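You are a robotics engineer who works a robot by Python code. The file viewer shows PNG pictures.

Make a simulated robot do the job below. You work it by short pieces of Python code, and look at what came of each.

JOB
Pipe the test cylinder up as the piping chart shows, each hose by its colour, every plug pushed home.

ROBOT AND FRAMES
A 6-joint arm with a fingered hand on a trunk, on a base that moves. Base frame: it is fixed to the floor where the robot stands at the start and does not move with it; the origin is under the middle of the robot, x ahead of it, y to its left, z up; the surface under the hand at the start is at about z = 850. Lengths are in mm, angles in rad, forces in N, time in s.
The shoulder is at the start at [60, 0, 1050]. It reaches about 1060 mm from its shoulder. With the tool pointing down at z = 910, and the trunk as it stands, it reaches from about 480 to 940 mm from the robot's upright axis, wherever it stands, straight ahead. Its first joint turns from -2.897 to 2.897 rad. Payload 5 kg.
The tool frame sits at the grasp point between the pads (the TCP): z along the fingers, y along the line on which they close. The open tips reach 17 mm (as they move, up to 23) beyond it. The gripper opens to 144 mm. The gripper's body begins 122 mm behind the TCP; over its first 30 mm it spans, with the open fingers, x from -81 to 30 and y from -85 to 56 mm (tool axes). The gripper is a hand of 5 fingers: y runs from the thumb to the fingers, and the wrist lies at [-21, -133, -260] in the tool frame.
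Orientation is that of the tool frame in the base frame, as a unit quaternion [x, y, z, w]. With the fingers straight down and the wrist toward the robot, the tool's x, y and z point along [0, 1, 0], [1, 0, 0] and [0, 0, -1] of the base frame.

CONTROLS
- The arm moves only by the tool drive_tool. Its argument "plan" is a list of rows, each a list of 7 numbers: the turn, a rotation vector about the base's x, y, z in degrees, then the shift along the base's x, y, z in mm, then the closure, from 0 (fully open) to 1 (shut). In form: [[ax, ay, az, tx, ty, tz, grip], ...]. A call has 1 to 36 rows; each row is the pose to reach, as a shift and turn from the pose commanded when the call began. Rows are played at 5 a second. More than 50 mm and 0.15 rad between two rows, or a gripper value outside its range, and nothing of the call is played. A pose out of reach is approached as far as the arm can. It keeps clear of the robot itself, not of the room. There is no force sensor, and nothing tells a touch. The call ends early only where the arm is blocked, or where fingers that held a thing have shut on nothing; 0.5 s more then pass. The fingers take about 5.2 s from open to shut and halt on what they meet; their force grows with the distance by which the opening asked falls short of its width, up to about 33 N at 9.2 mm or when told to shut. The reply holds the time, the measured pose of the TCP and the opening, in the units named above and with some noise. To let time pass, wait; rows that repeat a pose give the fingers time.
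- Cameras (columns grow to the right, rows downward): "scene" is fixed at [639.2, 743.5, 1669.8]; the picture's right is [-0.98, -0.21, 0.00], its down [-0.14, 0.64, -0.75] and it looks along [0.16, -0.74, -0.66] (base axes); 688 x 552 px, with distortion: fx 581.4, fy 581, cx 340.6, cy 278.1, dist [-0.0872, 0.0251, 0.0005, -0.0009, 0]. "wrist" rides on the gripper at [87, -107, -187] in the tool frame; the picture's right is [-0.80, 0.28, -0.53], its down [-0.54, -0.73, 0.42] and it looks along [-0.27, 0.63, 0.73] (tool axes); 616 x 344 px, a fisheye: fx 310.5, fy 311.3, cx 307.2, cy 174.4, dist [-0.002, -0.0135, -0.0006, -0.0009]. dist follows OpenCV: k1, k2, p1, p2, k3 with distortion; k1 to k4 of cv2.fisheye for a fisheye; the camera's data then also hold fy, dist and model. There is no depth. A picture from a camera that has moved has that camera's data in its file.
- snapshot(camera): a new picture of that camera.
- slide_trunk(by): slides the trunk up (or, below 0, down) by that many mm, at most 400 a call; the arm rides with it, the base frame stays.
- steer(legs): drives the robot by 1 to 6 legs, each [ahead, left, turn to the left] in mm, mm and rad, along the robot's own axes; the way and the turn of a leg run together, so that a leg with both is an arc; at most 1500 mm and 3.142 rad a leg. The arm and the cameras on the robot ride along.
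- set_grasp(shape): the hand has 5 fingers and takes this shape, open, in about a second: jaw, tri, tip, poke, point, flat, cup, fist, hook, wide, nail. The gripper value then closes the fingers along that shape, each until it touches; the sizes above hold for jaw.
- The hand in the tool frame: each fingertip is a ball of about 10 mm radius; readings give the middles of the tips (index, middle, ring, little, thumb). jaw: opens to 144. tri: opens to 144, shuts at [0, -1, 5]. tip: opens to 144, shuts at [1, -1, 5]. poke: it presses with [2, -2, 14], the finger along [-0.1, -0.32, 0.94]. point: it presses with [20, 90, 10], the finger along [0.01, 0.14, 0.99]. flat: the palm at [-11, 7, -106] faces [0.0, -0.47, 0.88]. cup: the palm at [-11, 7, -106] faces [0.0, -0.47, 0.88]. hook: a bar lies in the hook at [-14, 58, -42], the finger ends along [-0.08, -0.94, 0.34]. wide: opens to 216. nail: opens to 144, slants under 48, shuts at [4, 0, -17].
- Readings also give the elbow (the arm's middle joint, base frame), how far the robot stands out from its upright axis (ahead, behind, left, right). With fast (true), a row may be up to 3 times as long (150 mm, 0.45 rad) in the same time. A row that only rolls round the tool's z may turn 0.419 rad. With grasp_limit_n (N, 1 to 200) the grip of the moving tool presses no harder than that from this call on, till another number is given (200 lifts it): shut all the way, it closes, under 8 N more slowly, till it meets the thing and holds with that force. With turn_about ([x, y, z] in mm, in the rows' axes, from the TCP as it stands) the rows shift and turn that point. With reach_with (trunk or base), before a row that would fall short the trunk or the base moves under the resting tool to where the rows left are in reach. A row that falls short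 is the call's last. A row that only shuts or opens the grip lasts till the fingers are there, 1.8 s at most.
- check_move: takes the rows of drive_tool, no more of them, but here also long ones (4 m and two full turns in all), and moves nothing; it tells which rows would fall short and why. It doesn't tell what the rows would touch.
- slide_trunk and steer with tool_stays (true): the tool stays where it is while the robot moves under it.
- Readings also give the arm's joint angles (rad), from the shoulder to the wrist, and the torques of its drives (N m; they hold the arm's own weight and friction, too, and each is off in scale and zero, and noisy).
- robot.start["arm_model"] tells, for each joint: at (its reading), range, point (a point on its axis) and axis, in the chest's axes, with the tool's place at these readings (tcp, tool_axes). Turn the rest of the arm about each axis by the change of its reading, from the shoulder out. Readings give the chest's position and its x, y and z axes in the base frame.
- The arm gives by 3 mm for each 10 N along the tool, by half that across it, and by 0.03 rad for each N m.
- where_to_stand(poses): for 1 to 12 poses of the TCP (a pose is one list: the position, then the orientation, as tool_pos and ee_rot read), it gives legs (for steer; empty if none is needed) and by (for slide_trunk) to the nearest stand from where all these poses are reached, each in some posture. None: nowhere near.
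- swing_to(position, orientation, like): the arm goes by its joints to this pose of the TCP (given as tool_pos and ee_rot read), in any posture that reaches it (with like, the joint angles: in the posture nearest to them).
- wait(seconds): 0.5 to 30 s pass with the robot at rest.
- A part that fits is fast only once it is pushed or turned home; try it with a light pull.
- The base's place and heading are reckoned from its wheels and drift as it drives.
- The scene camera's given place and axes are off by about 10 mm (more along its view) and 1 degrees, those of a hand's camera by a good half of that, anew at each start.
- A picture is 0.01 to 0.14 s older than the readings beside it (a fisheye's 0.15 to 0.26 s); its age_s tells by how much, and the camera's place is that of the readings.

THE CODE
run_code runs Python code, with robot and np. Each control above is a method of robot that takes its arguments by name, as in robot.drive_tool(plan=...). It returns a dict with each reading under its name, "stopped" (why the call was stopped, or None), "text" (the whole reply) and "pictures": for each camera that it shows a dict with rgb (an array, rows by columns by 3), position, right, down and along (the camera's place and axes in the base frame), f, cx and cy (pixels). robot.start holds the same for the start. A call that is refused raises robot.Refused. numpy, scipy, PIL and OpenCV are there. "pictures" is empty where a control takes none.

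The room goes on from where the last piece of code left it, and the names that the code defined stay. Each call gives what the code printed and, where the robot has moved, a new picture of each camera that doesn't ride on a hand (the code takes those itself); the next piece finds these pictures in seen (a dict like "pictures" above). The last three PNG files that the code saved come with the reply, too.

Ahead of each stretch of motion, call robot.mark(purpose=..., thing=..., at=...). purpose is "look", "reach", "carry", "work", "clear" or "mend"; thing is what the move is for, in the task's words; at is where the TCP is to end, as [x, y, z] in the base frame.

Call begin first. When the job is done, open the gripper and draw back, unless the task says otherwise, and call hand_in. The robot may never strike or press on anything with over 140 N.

Request:
begin()

```text
The code runs in /workdir/runs/start0.
time: 0.0
tool_pos: [417.2, -297.3, 1228.3]
ee_rot: [0.707, 0.707, -0.001, 0.0]
grip_width: 143.7
shape: jaw
fingertips: [[8.6, 81.0, 5.4], [-16.4, 81.6, 7.0], [-40.2, 82.5, 0.0], [-61.0, 80.2, -26.1], [0.6, -83.1, 3.6]]
joint angles: [0.956, -0.148, 0.0, 1.611, 0.075, 1.56, -1.459]
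joint torques: [-0.45, -12.34, 0.25, -18.98, 2.68, -0.35, -0.21]
elbow: [51.8, 11.2, 1403.3]
trunk travel left (down, up): [-459.0, 131.0]
robot x, y, heading: [-1.9, -0.4, 0.003]
stands out: [526.0, 319.0, 319.0, 387.0]
chest position: [-0.3, -0.1, 1049.9]
chest axes: [[1.0, 0.0, -0.0002], [0.0, 1.0, 0.0003], [0.0002, -0.0003, 1.0]]
at 0 s; pictures: scene
```

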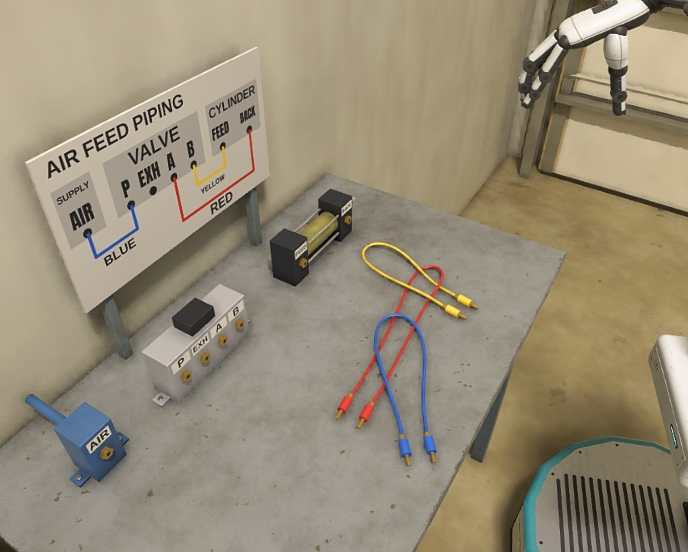

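```python
import cv2, json
from PIL import Image
print(robot.start.keys())
print(robot.start['arm_model'])
s=robot.snapshot(camera='scene'); w=robot.snapshot(camera='wrist')
print(s['text']); print(w['text'])
S0=s['pictures']['scene']; W0=w['pictures']['wrist']
print({k:v for k,v in S0.items() if k!='rgb'}); print({k:v for k,v in W0.items() if k!='rgb'})
def save(img,name,box=None,z=2):
    if box: img=img[box[1]:box[3],box[0]:box[2]]
    Image.fromarray(cv2.resize(np.ascontiguousarray(img),None,fx=z,fy=z,interpolation=cv2.INTER_CUBIC)).save(name)
save(S0['rgb'],'s.png',z=2); save(W0['rgb'],'w.png',z=2)
save(S0['rgb'],'c.png',(250,170,400,300),z=7)
```

```text
dict_keys(['stopped', 'text', 'time', 'tool_pos', 'ee_rot', 'grip_width', 'shape', 'fingertips', 'joint angles', 'joint torques', 'elbow', 'trunk travel left (down, up)', 'robot x, y, heading', 'stands out', 'chest position', 'chest axes', 'pictures', 'arm_model'])
{'at': [0.95661, -0.14818, 0.0, 1.61007, 0.07522, 1.56032, -1.45857], 'range': [[-2.86234, 2.86234], [-1.46608, 2.05949], [0.0, 0.0], [0.03491, 2.56563], [-2.86234, 2.86234], [-2.86234, 2.86234], [-3.00197, 3.00197]], 'point': [[59.8, 0.2, -171.4], [59.7, 0.3, 0.3], [50.7, 13.1, 105.2], [51.9, 11.4, 355.9], [124.6, -91.7, 409.1], [284.4, -318.4, 439.5], [326.6, -318.4, 383.7]], 'axis': [[0.0002, -0.0003, -1.0], [0.8173, 0.5762, 0.0], [0.0, 0.0, 0.0], [0.8173, 0.5762, 0.0], [0.5728, -0.8124, 0.1091], [0.9881, 0.097, 0.1192], [0.6025, 0.0, -0.7981]], 'slides': [False, False, False, False, False, False, False], 'tcp': [417.9, -297.1, 179.5], 'tool_axes': [[0.0, 1.0, 0.0], [1.0, 0.0, 0.0009], [0.0009, 0.0, -1.0]]}
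taken
taken
{'position': array([ 639.2,  743.5, 1669.8]), 'right': array([-0.9768, -0.2142,  0.    ]), 'down': array([-0.1408,  0.642 , -0.7537]), 'along': array([ 0.1614, -0.7362, -0.6572]), 'f': 581.4, 'cx': 340.6, 'cy': 278.1, 'fy': 581.0, 'dist': array([-0.0872,  0.0251,  0.0005, -0.0009,  0.    ]), 'model': 'radial', 'age_s': 0.045}
{'position': array([ 311.7, -210. , 1415.8]), 'right': array([ 0.2835, -0.7972,  0.5331]), 'down': array([-0.7262, -0.5414, -0.4236]), 'along': array([ 0.6263, -0.267 , -0.7324]), 'f': 310.5, 'cx': 307.2, 'cy': 174.4, 'fy': 311.3, 'dist': array([-0.002 , -0.0135, -0.0006, -0.0009]), 'model': 'fisheye', 'age_s': 0.184}
at 0 s; pictures: s.png, w.png, c.png
```

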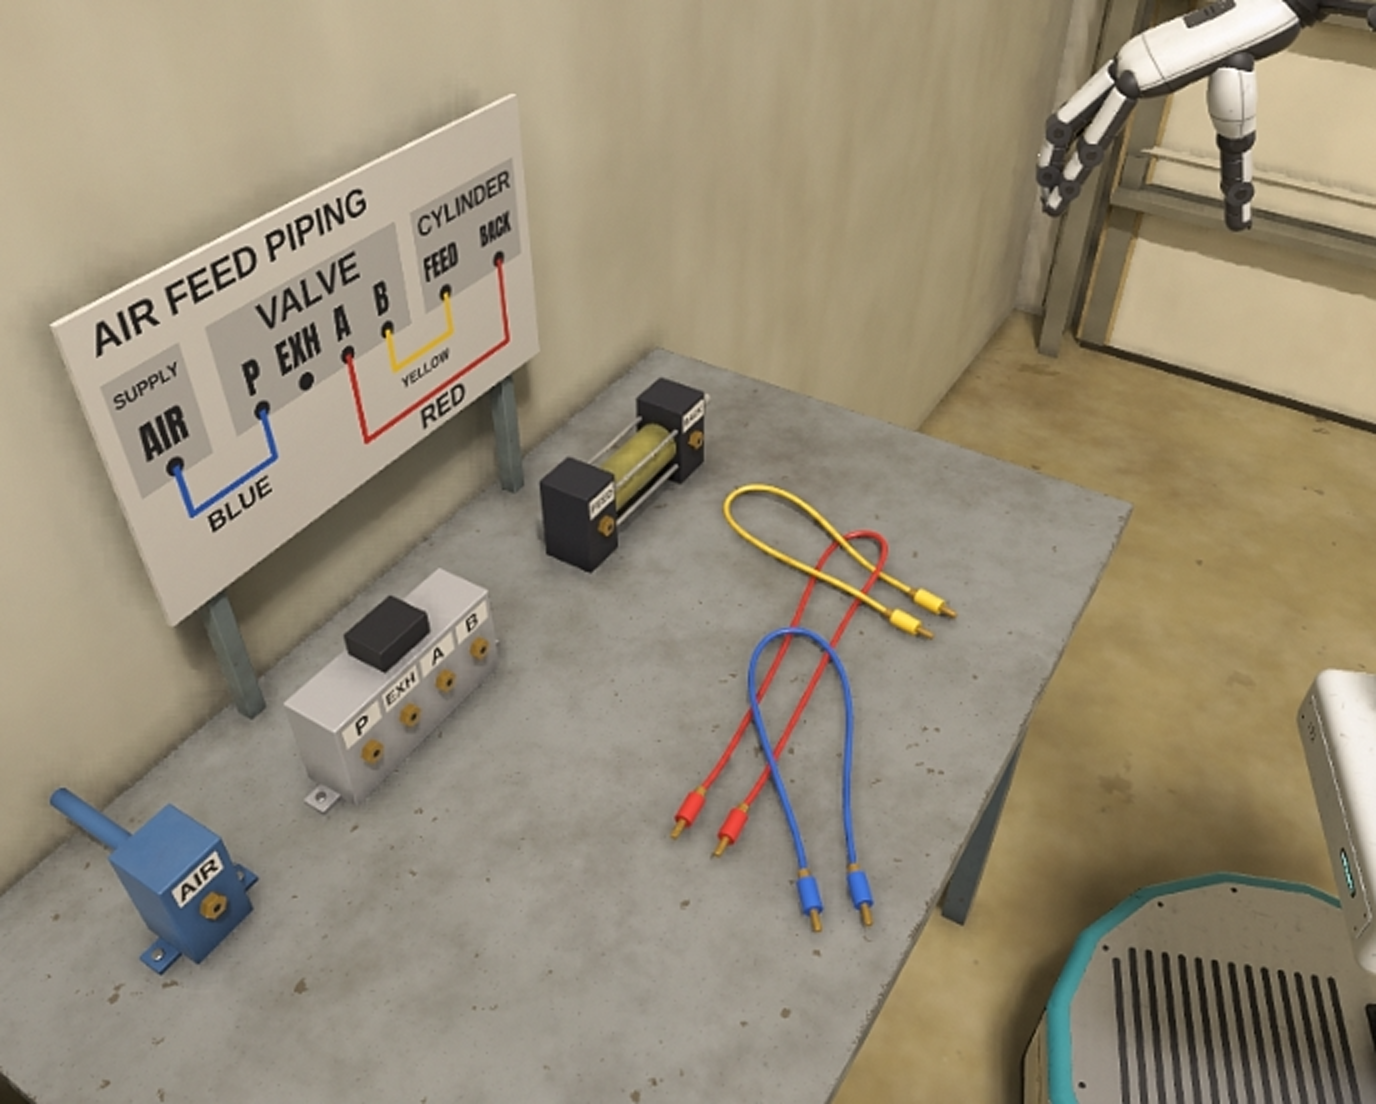

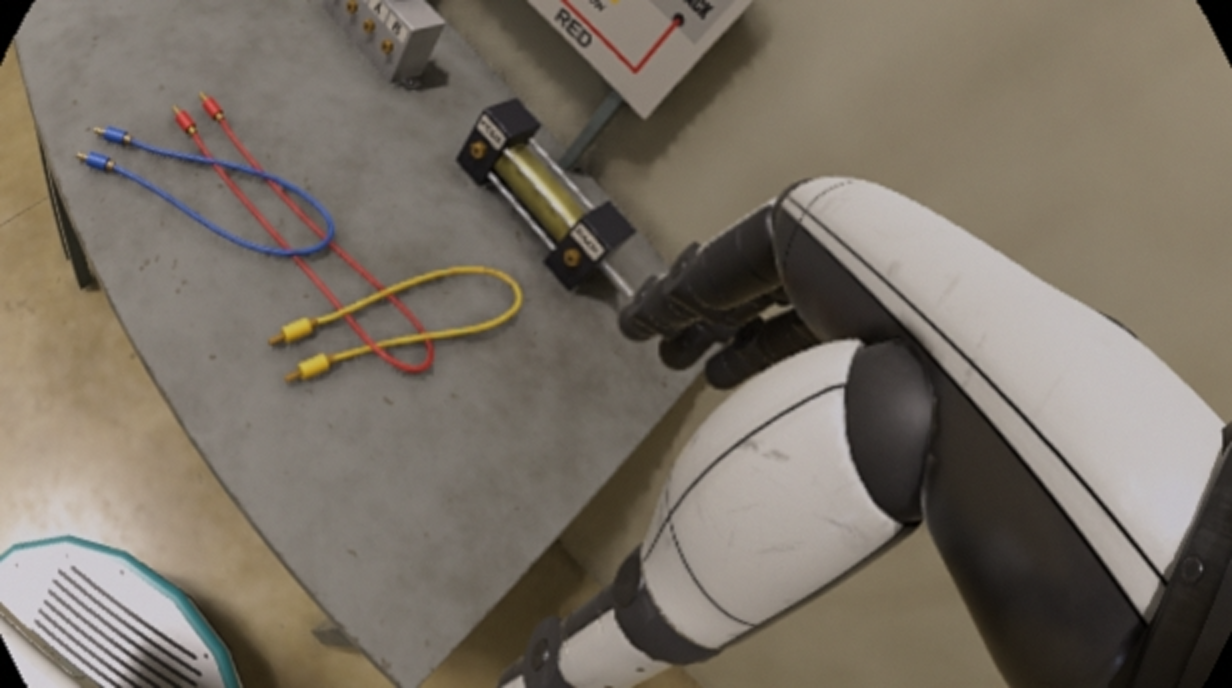

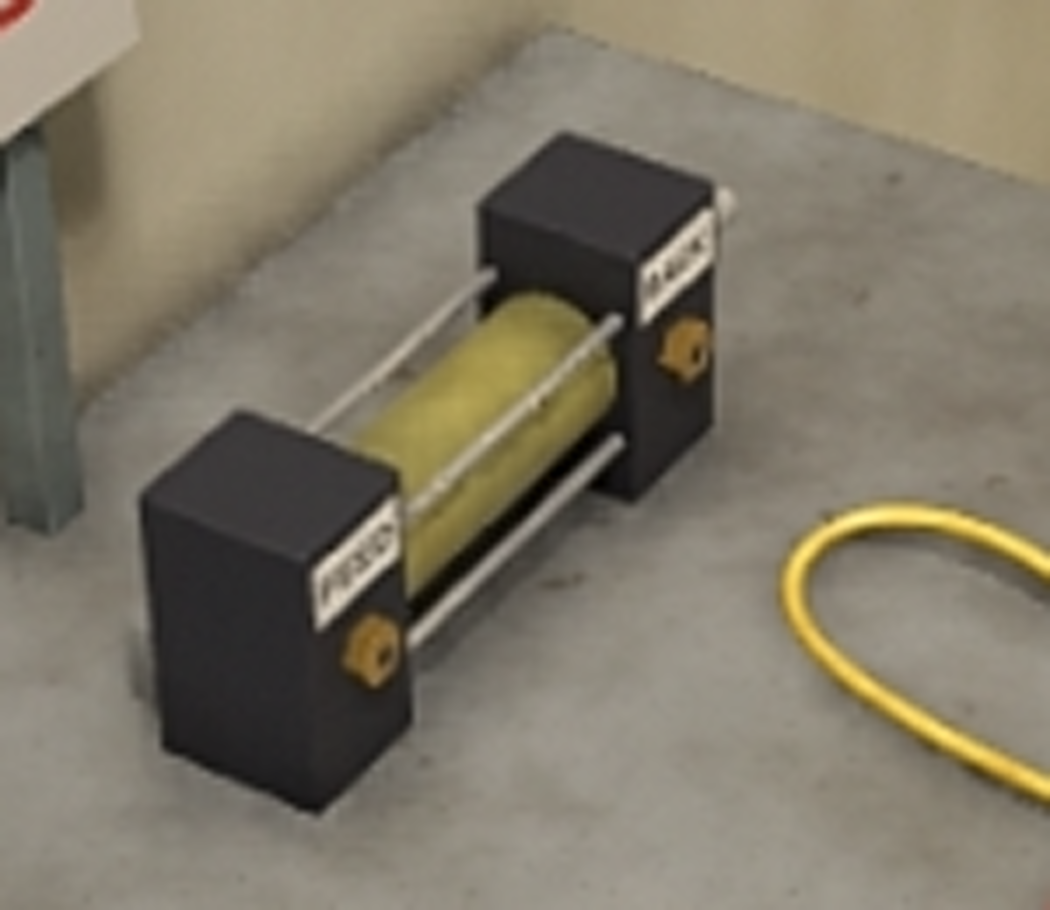

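```python
from scipy.spatial.transform import Rotation as Rot
from scipy.optimize import least_squares
np.set_printoptions(precision=2,suppress=True,linewidth=150)
def avg(cam,n=6):
    ims=[]
    for i in range(n):
        p=robot.snapshot(camera=cam)['pictures'][cam]; ims.append(p['rgb'].astype(float))
    p=dict(p); p['rgb']=np.clip(np.mean(ims,0),0,255).astype(np.uint8); return p
def K(c): return np.array([[c['f'],0,c['cx']],[0,c['fy'],c['cy']],[0,0,1.]])
def Rc(c): return np.array([c['right'],c['down'],c['along']]).T
def ray(c,uv):
    p=np.array(uv,float).reshape(1,1,2)
    if c['model']=='fisheye': q=cv2.fisheye.undistortPoints(p,K(c),np.array(c['dist']).reshape(4,1))
    else: q=cv2.undistortPoints(p,K(c),np.array(c['dist']))
    d=Rc(c)@np.array([q[0,0,0],q[0,0,1],1]); return np.array(c['position']),d/np.linalg.norm(d)
def proj(c,P):
    P=np.atleast_2d(np.array(P,float)); q=(P-c['position'])@Rc(c)
    if c['model']=='fisheye':
        r=np.hypot(q[:,0],q[:,1]); th=np.arctan2(r,q[:,2]); k=c['dist']
        td=th*(1+k[0]*th**2+k[1]*th**4+k[2]*th**6+k[3]*th**8); xy=q[:,:2]*(td/np.maximum(r,1e-9))[:,None]
    else:
        x=q[:,0]/q[:,2];y=q[:,1]/q[:,2];r2=x*x+y*y;k=c['dist'];g=1+k[0]*r2+k[1]*r2*r2+k[4]*r2**3
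        xy=np.c_[x*g+2*k[2]*x*y+k[3]*(r2+2*x*x),y*g+k[2]*(r2+2*y*y)+2*k[3]*x*y]
    return np.c_[xy[:,0]*c['f']+c['cx'],xy[:,1]*c['fy']+c['cy']]
def onz(c,uv,z):
    o,d=ray(c,uv); return o+d*(z-o[2])/d[2]
def tri(obs):
    A=np.zeros((3,3));b=np.zeros(3)
    for c,uv in obs:
        o,d=ray(c,uv);M=np.eye(3)-np.outer(d,d);A+=M;b+=M@o
    P=np.linalg.solve(A,b); return P,[np.round(proj(c,P)[0]-uv,1) for c,uv in obs]
def zoom(c,box,z,name=None,pts=None,step=10,gain=1.0):
    img=c['rgb'] if isinstance(c,dict) else c
    x0,y0,x1,y1=[int(v) for v in box]
    x0=max(x0,0);y0=max(y0,0)
    im=cv2.resize(np.ascontiguousarray(img[y0:y1,x0:x1]),None,fx=z,fy=z,interpolation=cv2.INTER_CUBIC)
    if gain!=1: im=(255*(im/255.)**(1/gain)).astype(np.uint8)
    f=lambda u,v:(int(round((u-x0+.5)*z-.5)),int(round((v-y0+.5)*z-.5)))
    for u in range((x0//step+1)*step,x1,step):
        X=f(u,0)[0]; cv2.line(im,(X,0),(X,8),(0,255,0),1); cv2.putText(im,str(u),(X-12,20),0,0.38,(0,255,0),1)
        for v in range((y0//step+1)*step,y1,step): cv2.circle(im,f(u,v),1,(0,255,0),-1)
    for v in range((y0//step+1)*step,y1,step):
        Y=f(0,v)[1]; cv2.line(im,(0,Y),(8,Y),(0,255,0),1); cv2.putText(im,str(v),(10,Y+4),0,0.38,(0,255,0),1)
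    if pts is not None:
        for u,v in np.atleast_2d(pts): cv2.drawMarker(im,f(u,v),(255,0,255),cv2.MARKER_CROSS,7,1)
    if name: Image.fromarray(im).save(name)
    return im
S0=avg('scene',10);W0=avg('wrist',10)
zoom(S0,(320,370,460,480),8,'a.png');zoom(S0,(350,230,490,340),8,'b.png');zoom(W0,(25,30,205,205),6,'c.png');
```

```text
at 0 s; pictures: a.png, b.png, c.png
```

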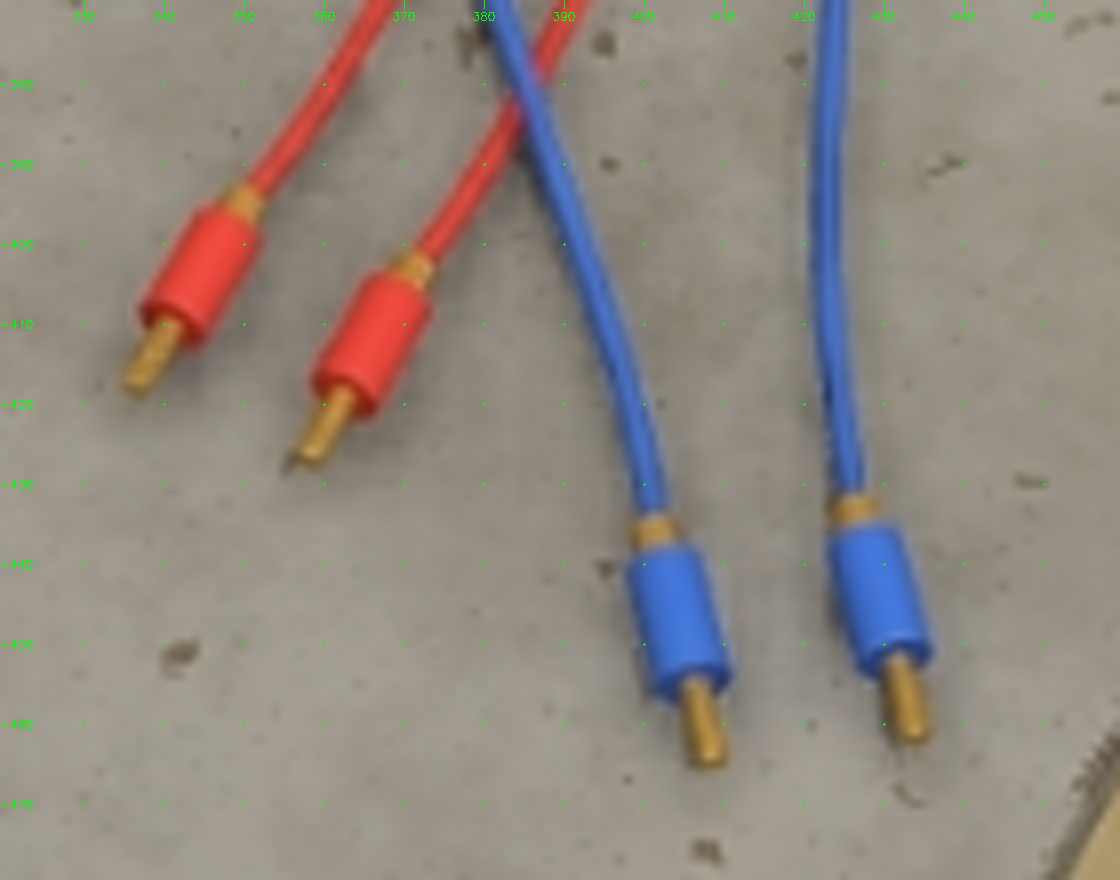

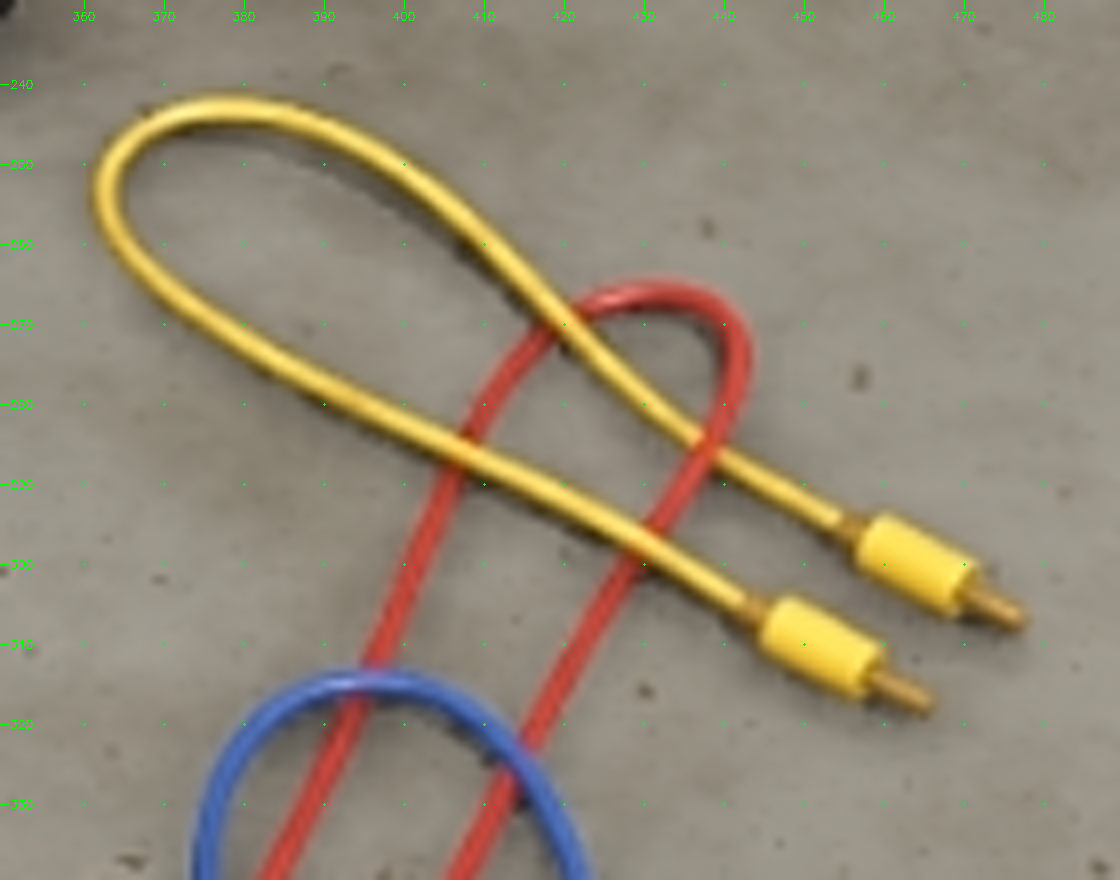

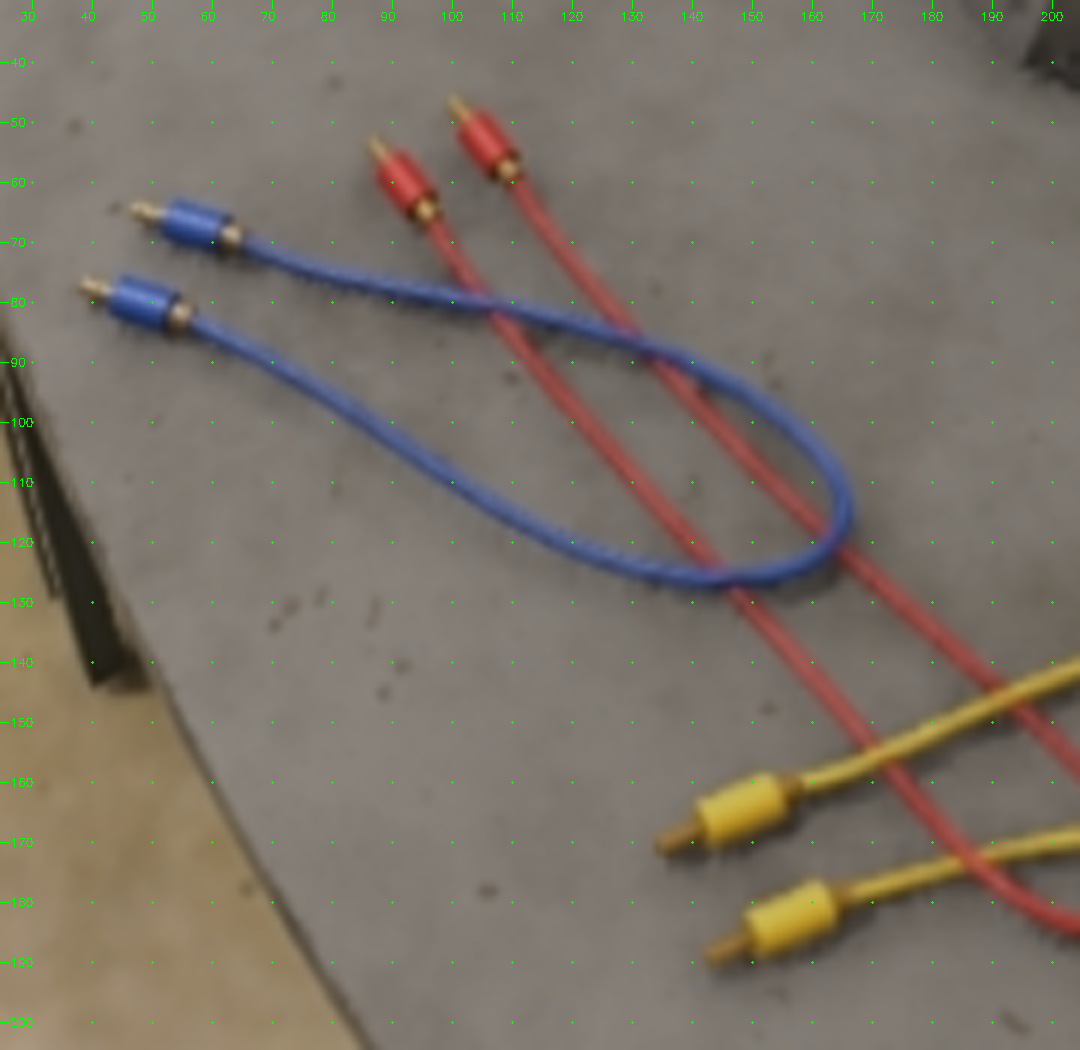

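```python
zoom(S0,(130,275,270,415),8,'a.png');zoom(S0,(20,380,140,500),8,'b.png');zoom(W0,(155,0,335,160),6,'c.png',gain=1.4);
```

```text
at 0 s; pictures: a.png, b.png, c.png
```

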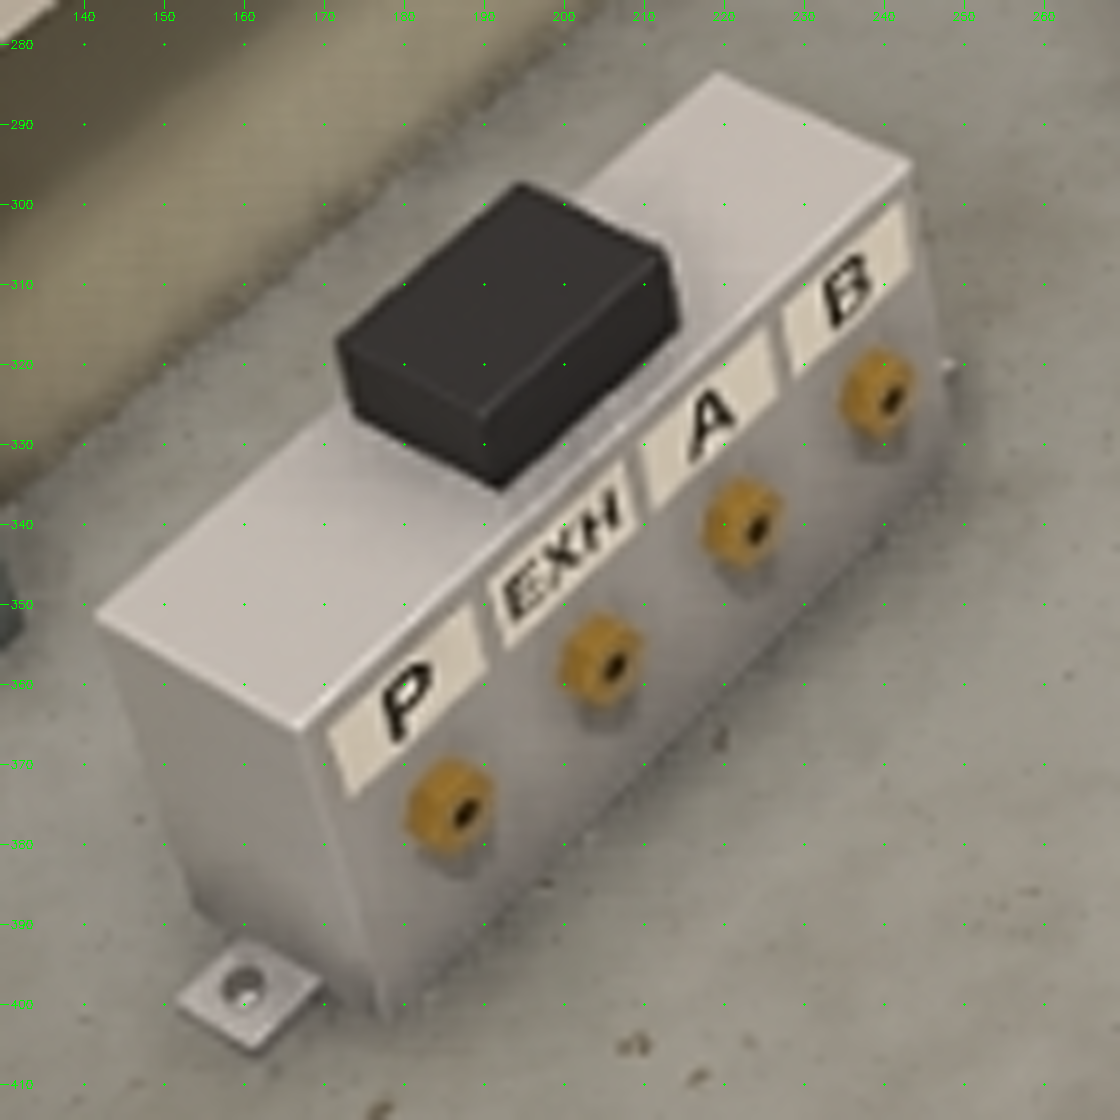

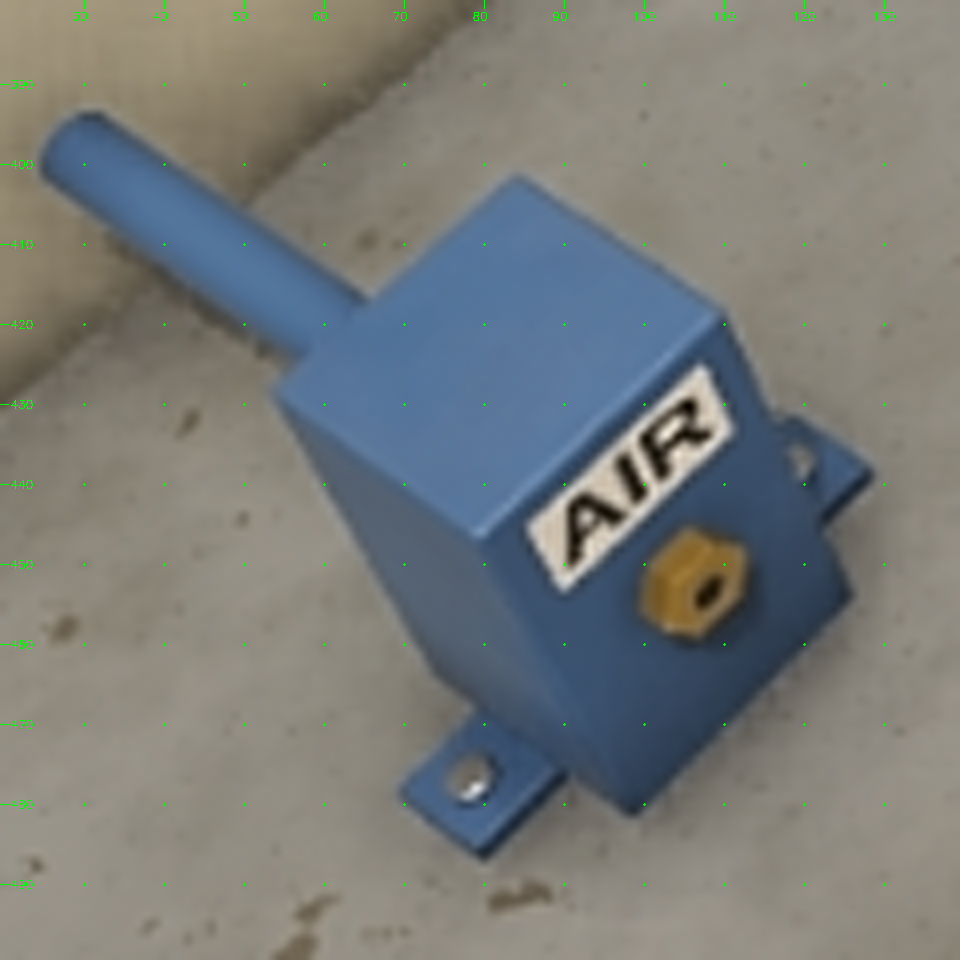

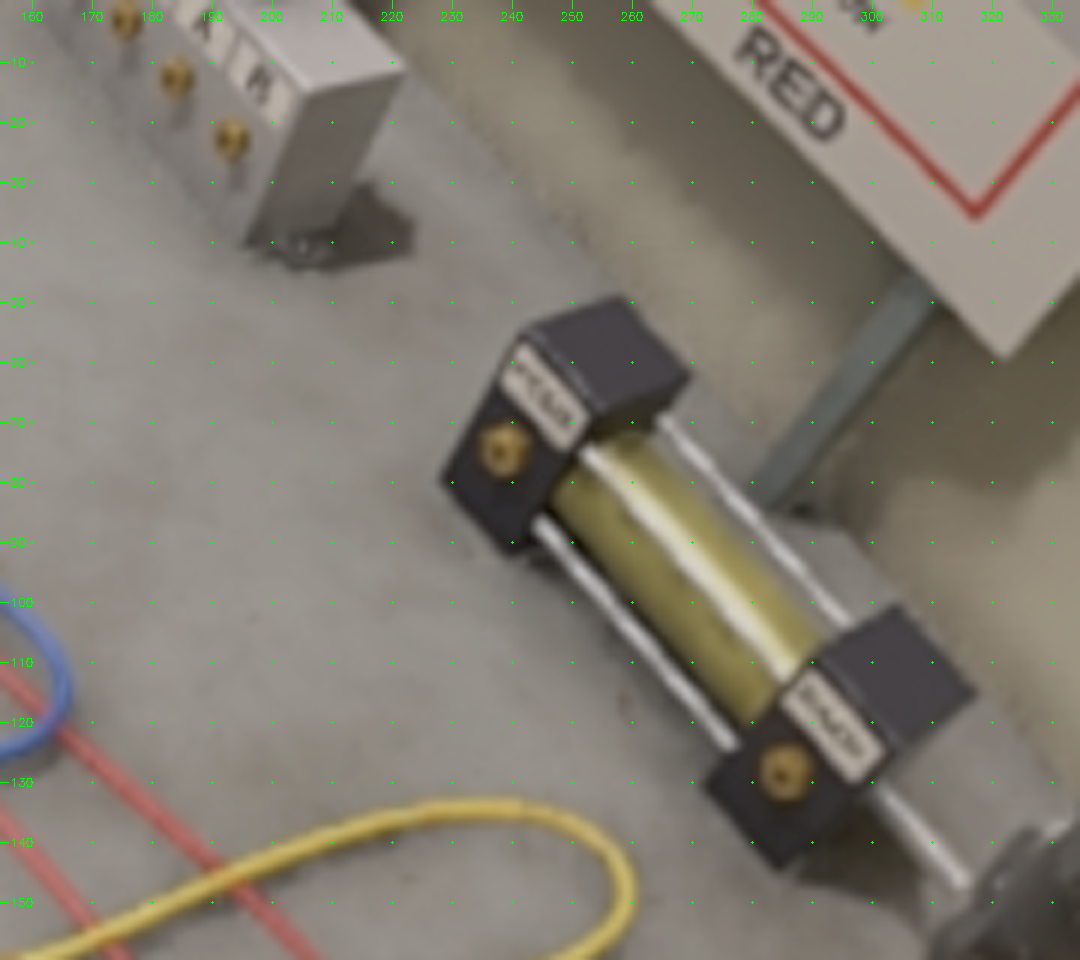

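```python
zoom(S0,(260,180,370,295),9,'a.png',gain=1.4)
def px(box,z,X,Y): return np.array([(X+.5)/z-.5+box[0],(Y+.5)/z-.5+box[1]])
oS={};oW={}
b=(320,370)
oS['R1t']=px(b,8,135,385);oS['R1c']=px(b,8,243,203);oS['R1m']=px(b,8,201,274)
oS['R2t']=px(b,8,310,459);oS['R2c']=px(b,8,414,270);oS['R2m']=px(b,8,372,343)
oS['B1t']=px(b,8,711,758);oS['B1c']=px(b,8,656,533);oS['B1m']=px(b,8,679,620)
oS['B2t']=px(b,8,916,735);oS['B2c']=px(b,8,853,513);oS['B2m']=px(b,8,881,600)
b=(350,230)
oS['Y1t']=px(b,8,932,707);oS['Y1c']=px(b,8,755,612);oS['Y1m']=px(b,8,820,648)
oS['Y2t']=px(b,8,1024,621);oS['Y2c']=px(b,8,851,529);oS['Y2m']=px(b,8,915,564)
b=(25,30)
oW['R1t']=px(b,6,453,98);oW['R1c']=px(b,6,507,167);oW['R1m']=px(b,6,487,141)
oW['R2t']=px(b,6,372,138);oW['R2c']=px(b,6,425,209);oW['R2m']=px(b,6,406,183)
oW['B1t']=px(b,6,131,208);oW['B1c']=px(b,6,230,235);oW['B1m']=px(b,6,196,225)
oW['B2t']=px(b,6,81,284);oW['B2c']=px(b,6,179,314);oW['B2m']=px(b,6,143,302)
oW['Y1t']=px(b,6,657,848);oW['Y1c']=px(b,6,793,787);oW['Y1m']=px(b,6,742,810)
oW['Y2t']=px(b,6,707,958);oW['Y2c']=px(b,6,842,897);oW['Y2m']=px(b,6,792,918)
b=(130,275)
oS['P']=px(b,8,465,813);oS['EXH']=px(b,8,615,667);oS['A']=px(b,8,757,529);oS['B']=px(b,8,892,399)
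oS['vtr']=px(b,8,912,162);oS['vtrb']=px(b,8,718,72);oS['vtl']=px(b,8,297,728);oS['vtlb']=px(b,8,94,615);oS['vbl']=px(b,8,386,1020)
b=(20,380)
oS['AIR']=px(b,8,708,592);oS['atl']=px(b,8,479,537);oS['atr']=px(b,8,724,313);oS['abl']=px(b,8,633,818);oS['abr']=px(b,8,854,596);oS['atlb']=px(b,8,272,392);oS['atrb']=px(b,8,517,173)
b=(250,170)
oS['FEED']=px(b,7,383,657);oS['BACK']=px(b,7,698,354)
b=(155,0)
oW['EXH']=px(b,6,124,21);oW['A']=px(b,6,175,78);oW['B']=px(b,6,229,140);oW['FEED']=px(b,6,501,451);oW['BACK']=px(b,6,783,774)
oW['vtr']=px(b,6,306,93);oW['vtrb']=px(b,6,404,69)
P0={}
for k in oW:
    P,e=tri([(S0,oS[k]),(W0,oW[k])]);P0[k]=P;print(k,P,e, onz(S0,oS[k],858) if k[1:2] in '12' else '')
for k in ['vbl','abl','abr']: print(k,onz(S0,oS[k],850))
for k in ['P','EXH','A','B','AIR','FEED','BACK']: print(k,onz(S0,oS[k],900))
for uv in [(328,173),(566,253),(415,551),(0,447)]: print(onz(S0,uv,850))
```

```text
R1t [760.83 192.09 863.9 ] [array([3.7, 3.4]), array([ 2.8, -1.8])] [769.21 182.66 858.  ]
R1c [747.29 144.13 866.47] [array([4. , 3.7]), array([ 3.3, -2.1])] [756.78 131.45 858.  ]
R1m [752.97 162.34 864.47] [array([3.8, 3.5]), array([ 3. , -1.9])] [761.71 151.84 858.  ]
R2t [721.91 201.59 863.44] [array([3.9, 3.3]), array([ 2.9, -1.8])] [729.93 192.9  858.  ]
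R2c [708.42 153.32 866.52] [array([4.2, 3.6]), array([ 3.3, -2.2])] [717.46 141.15 858.  ]
R2m [714.31 171.39 863.96] [array([4.1, 3.5]), array([ 3.1, -2. ])] [722.76 161.65 858.  ]
B1t [631.13 253.15 864.31] [array([5.2, 3.6]), array([ 3.3, -2.1])] [639.75 244.7  858.  ]
B1c [648.36 206.38 865.99] [array([5.2, 3.8]), array([ 3.6, -2.3])] [657.59 195.65 858.  ]
B1m [642.27 223.49 864.19] [array([4.5, 3.3]), array([ 3.1, -2. ])] [650.19 214.99 858.  ]
B2t [592.88 239.44 864.33] [array([5.1, 3.3]), array([ 3.2, -2.1])] [600.9  231.32 858.  ]
B2c [609.68 193.02 865.75] [array([5.4, 3.7]), array([ 3.8, -2.5])] [618.78 182.53 858.  ]
B2m [603.19 210.67 864.66] [array([4.8, 3.2]), array([ 3.2, -2.1])] [610.96 201.96 858.  ]
Y1t [561.48 -89.1  863.25] [array([4.6, 3.3]), array([ 4.4, -3.3])] [ 570.35 -101.88  858.  ]
Y1c [ 607.46 -113.34  862.8 ] [array([4.2, 3.4]), array([ 4.3, -3.1])] [ 616.26 -126.63  858.  ]
Y1m [ 590.19 -104.18  862.62] [array([4.4, 3.4]), array([ 4.4, -3.2])] [ 599.16 -117.02  858.  ]
Y2t [ 540.29 -123.84  863.95] [array([4.7, 3.2]), array([ 4.6, -3.5])] [ 549.17 -137.82  858.  ]
Y2c [ 585.19 -148.66  862.86] [array([4.5, 3.6]), array([ 4.6, -3.4])] [ 594.52 -162.93  858.  ]
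Y2m [ 568.51 -139.03  863.35] [array([4.5, 3.4]), array([ 4.6, -3.4])] [ 577.51 -153.16  858.  ]
EXH [1004.68  146.18  901.92] [array([2.2, 3. ]), array([ 1.9, -1.2])] 
A [988.78 101.3  901.93] [array([2.2, 3. ]), array([ 2.1, -1.3])] [1015.59   58.05  858.  ]
B [972.82  56.26 901.47] [array([2.2, 3.1]), array([ 2.2, -1.4])] [998.78  10.17 858.  ]
FEED [ 904.35 -138.11  900.13] [array([2.3, 3.4]), array([ 2.9, -1.8])] 
BACK [ 844.98 -309.    898.8 ] [array([2.1, 3.4]), array([ 3.2, -2. ])] 
vtr [971.26  29.06 949.23] [array([2.6, 4. ]), array([ 2.9, -1.8])] 
vtrb [1025.87   10.35  950.2 ] [array([2.3, 3.8]), array([ 2.6, -1.7])] 
vbl [1046.5  206.   850. ]
abl [1104.73  377.15  850.  ]
abr [1085.65  321.55  850.  ]
P [1027.6   184.58  900.  ]
EXH [1011.87  139.05  900.  ]
A [996.12  93.51 900.  ]
B [980.18  48.11 900.  ]
AIR [1086.23  353.08  900.  ]
FEED [ 911.8  -147.98  900.  ]
BACK [ 851.97 -319.41  900.  ]
[ 967.09 -592.37  850.  ]
[ 354.76 -371.16  850.  ]
[612.   375.83 850.  ]
[1298.43  359.78  850.  ]
at 0 s; pictures: a.png
```

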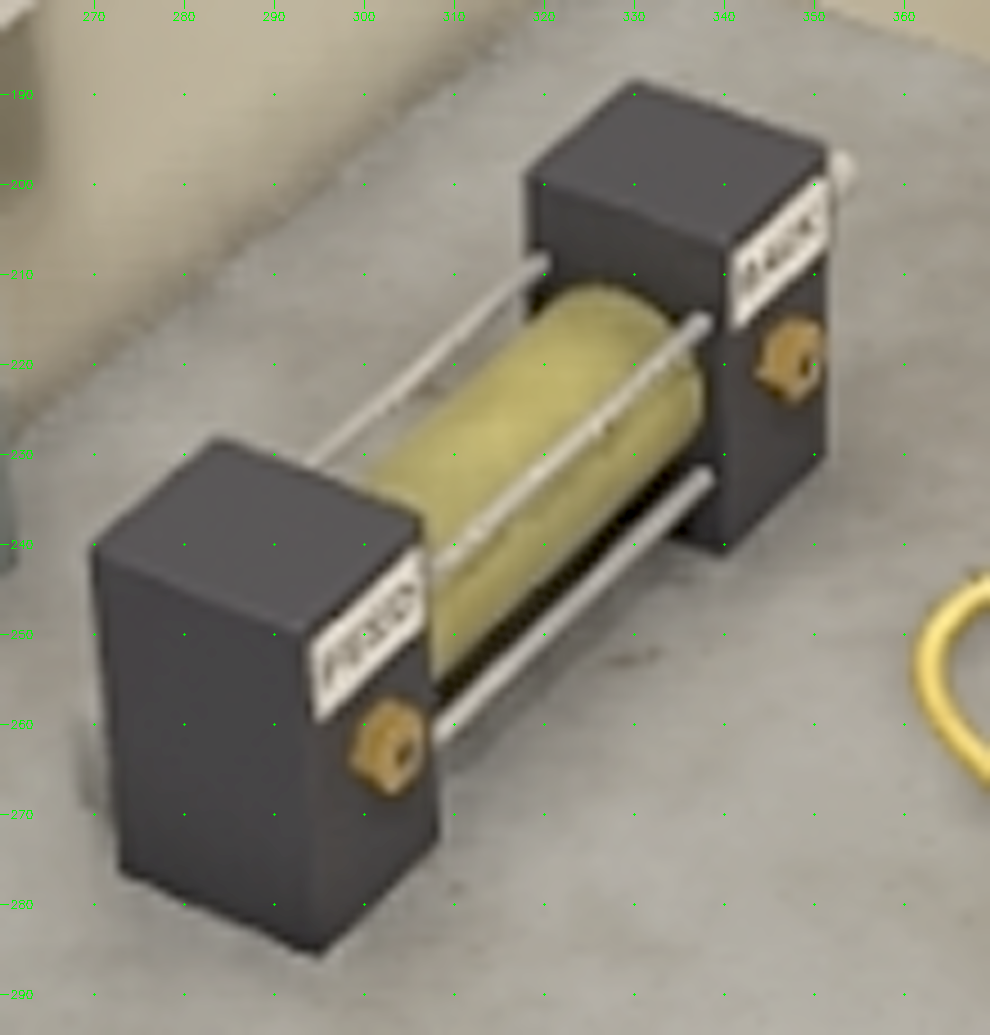

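```python
AM=robot.start['arm_model']; q0=np.array(AM['at']); PT=np.array(AM['point']); AX=np.array(AM['axis']); RG=np.array(AM['range'])
T0=np.array(AM['tool_axes']).T; tcp0=np.array(AM['tcp'])
act=[0,1,3,4,5,6]
def fk(q,full=False):
    R=np.eye(3);t=np.zeros(3);pts=[]
    for i in act:
        pts.append(R@PT[i]+t)
        Ri=Rot.from_rotvec(AX[i]/np.linalg.norm(AX[i])*(q[i]-q0[i])).as_matrix()
        t=t+R@(PT[i]-Ri@PT[i]);R=R@Ri
    return (R@tcp0+t,R@T0,pts) if full else (R@tcp0+t,R@T0)
def Rz(a): return Rot.from_euler('z',a,degrees=True).as_matrix()
def Rtool(yaw,roll=0,pitch=0):
    # tool x toward yaw, z down; roll about tool x, pitch about tool y
    return Rz(yaw)@np.diag([1,-1,-1.])@Rot.from_euler('y',pitch,degrees=True).as_matrix()@Rot.from_euler('x',roll,degrees=True).as_matrix()
def ik(p,R,chest,head,qi=None):
    Rb=Rz(head);pl=Rb.T@(np.array(p)-chest);Rl=Rb.T@R
    qi=q0 if qi is None else qi
    def f(x):
        q=np.zeros(7);q[act]=x;a,b=fk(q);return np.r_[a-pl,200*Rot.from_matrix(b@Rl.T).as_rotvec()]
    r=least_squares(f,np.clip(qi[act],RG[act,0]+1e-3,RG[act,1]-1e-3),bounds=(RG[act,0],RG[act,1]));q=np.zeros(7);q[act]=r.x
    return q,np.linalg.norm(r.fun)
TH=-19.2
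def uv2(u,v,z=0): return Rz(TH)@np.array([u,v,z],float)
def touv(p): return Rz(TH).T@np.array(p,float)
poses={}
for k in ['B1','B2','R1','R2','Y1','Y2']:
    d=P0[k+'t']-P0[k+'c'];poses[k]=(np.r_[P0[k+'m'][:2],868],Rtool(np.degrees(np.arctan2(d[1],d[0]))))
for k,v in dict(AIR=695,P=517,A=421,B=373,FEED=167,BACK=-14).items(): poses[k]=(uv2(892,v,907),Rtool(TH))
for (u,v) in [(125,380),(125,450),(160,450),(180,470)]:
    print(u,v)
    for k,(p,R) in poses.items():
        q,e=ik(p,R,uv2(u,v,1050),TH);print('  ',k,q,round(e,1))
r=robot.where_to_stand(poses=[list(map(float,np.r_[p,Rot.from_matrix(R).as_quat()])) for p,R in poses.values()]);print(r['text'])
zoom(S0,(500,0,688,130),6,'a.png',gain=1.4);zoom(S0,(440,300,688,552),4,'b.png',step=20);zoom(W0,(0,0,300,344),3,'c.png',step=20);
```

```text
125 380
   B1 [ 0.22 -0.18  0.    2.57  0.79  0.71 -1.89] 11.5
   B2 [ 0.35 -0.19  0.    2.57  0.66  0.85 -1.94] 25.1
   R1 [ 0.03 -0.01  0.    2.41  0.46  0.13 -0.59] 0.0
   R2 [ 0.04 -0.12  0.    2.52  0.57  0.13 -0.72] 0.0
   Y1 [ 0.8   0.57  0.    1.6  -0.01  1.71 -2.93] 0.0
   Y2 [ 0.86  0.63  0.    1.51 -0.06  1.77 -2.97] 0.0
   AIR [-0.58  1.31  0.    0.21 -1.41  2.29  1.2 ] 34.4
   P [-0.38  1.05  0.    0.68 -1.28  2.04  1.28] 0.0
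   A [-0.25  0.9   0.    0.94 -1.19  1.81  1.36] 0.0
   B [-0.18  0.86  0.    1.01 -1.17  1.73  1.36] 0.0
   FEED [ 0.12  0.84  0.    1.05 -1.11  1.48  1.25] 0.0
   BACK [ 0.36  1.03  0.    0.72 -1.06  1.44  0.97] 0.0
125 450
   B1 [ 0.46 -0.15  0.    2.56  0.78  0.83 -2.14] 0.0
   B2 [ 0.59 -0.17  0.    2.57  0.67  0.94 -2.21] 7.6
   R1 [ 0.23  0.01  0.    2.39  0.91  0.24 -1.25] 0.0
   R2 [ 0.27 -0.09  0.    2.49  0.98  0.26 -1.37] 0.0
   Y1 [ 0.87  0.7   0.    1.38 -0.12  1.85 -3.  ] 2.2
   Y2 [ 0.92  0.76  0.    1.27 -0.16  1.89 -3.  ] 8.4
   AIR [-0.51  1.31  0.    0.21 -1.48  2.36  1.08] 13.8
   P [-0.28  0.93  0.    0.89 -1.21  1.87  1.35] 0.0
   A [-0.15  0.85  0.    1.03 -1.16  1.69  1.36] 0.0
   B [-0.08  0.83  0.    1.07 -1.15  1.63  1.35] 0.0
   FEED [ 0.22  0.88  0.    0.98 -1.09  1.44  1.16] 0.0
   BACK [ 0.45  1.31  0.    0.21 -1.07  1.61  0.69] 1.5
160 450
   B1 [ 0.52 -0.18  0.    2.57  0.66  0.93 -2.13] 15.5
   B2 [ 0.66 -0.18  0.    2.57  0.55  1.05 -2.23] 23.3
   R1 [ 0.25 -0.08  0.    2.48  0.96  0.25 -1.33] 0.0
   R2 [ 0.3  -0.17  0.    2.57  0.91  0.3  -1.34] 3.9
   Y1 [ 0.91  0.64  0.    1.48 -0.12  1.79 -3.  ] 7.9
   Y2 [ 0.95  0.69  0.    1.39 -0.16  1.84 -3.  ] 13.8
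   AIR [-0.53  1.17  0.    0.46 -1.41  2.31  1.19] 0.0
   P [-0.3   0.8   0.    1.11 -1.16  1.77  1.46] 0.0
   A [-0.16  0.73  0.    1.23 -1.14  1.61  1.45] 0.0
   B [-0.09  0.71  0.    1.26 -1.13  1.55  1.43] 0.0
   FEED [ 0.23  0.76  0.    1.18 -1.08  1.35  1.25] 0.0
   BACK [ 0.47  1.01  0.    0.75 -1.01  1.34  0.92] 0.0
180 470
   B1 [ 0.62 -0.18  0.    2.57  0.59  1.01 -2.21] 18.9
   B2 [ 0.78 -0.17  0.    2.57  0.49  1.13 -2.32] 24.3
   R1 [ 0.33 -0.11  0.    2.52  1.    0.31 -1.46] 0.0
   R2 [ 0.4  -0.18  0.    2.57  0.83  0.4  -1.39] 10.4
   Y1 [ 0.94  0.64  0.    1.48 -0.15  1.79 -3.  ] 14.6
   Y2 [ 0.99  0.69  0.    1.38 -0.19  1.83 -3.  ] 20.6
   AIR [-0.52  0.98  0.    0.8  -1.27  2.09  1.4 ] 0.0
   P [-0.28  0.72  0.    1.25 -1.14  1.69  1.51] 0.0
   A [-0.13  0.66  0.    1.35 -1.12  1.55  1.49] 0.0
   B [-0.06  0.65  0.    1.37 -1.12  1.49  1.46] 0.0
   FEED [ 0.26  0.71  0.    1.26 -1.07  1.29  1.26] 0.0
   BACK [ 0.51  0.97  0.    0.83 -0.99  1.29  0.93] 0.0
legs: [[525.0, 300.0, 0.0]]
by: -200.0
at 0 s; pictures: scene, a.png, b.png, c.png
```

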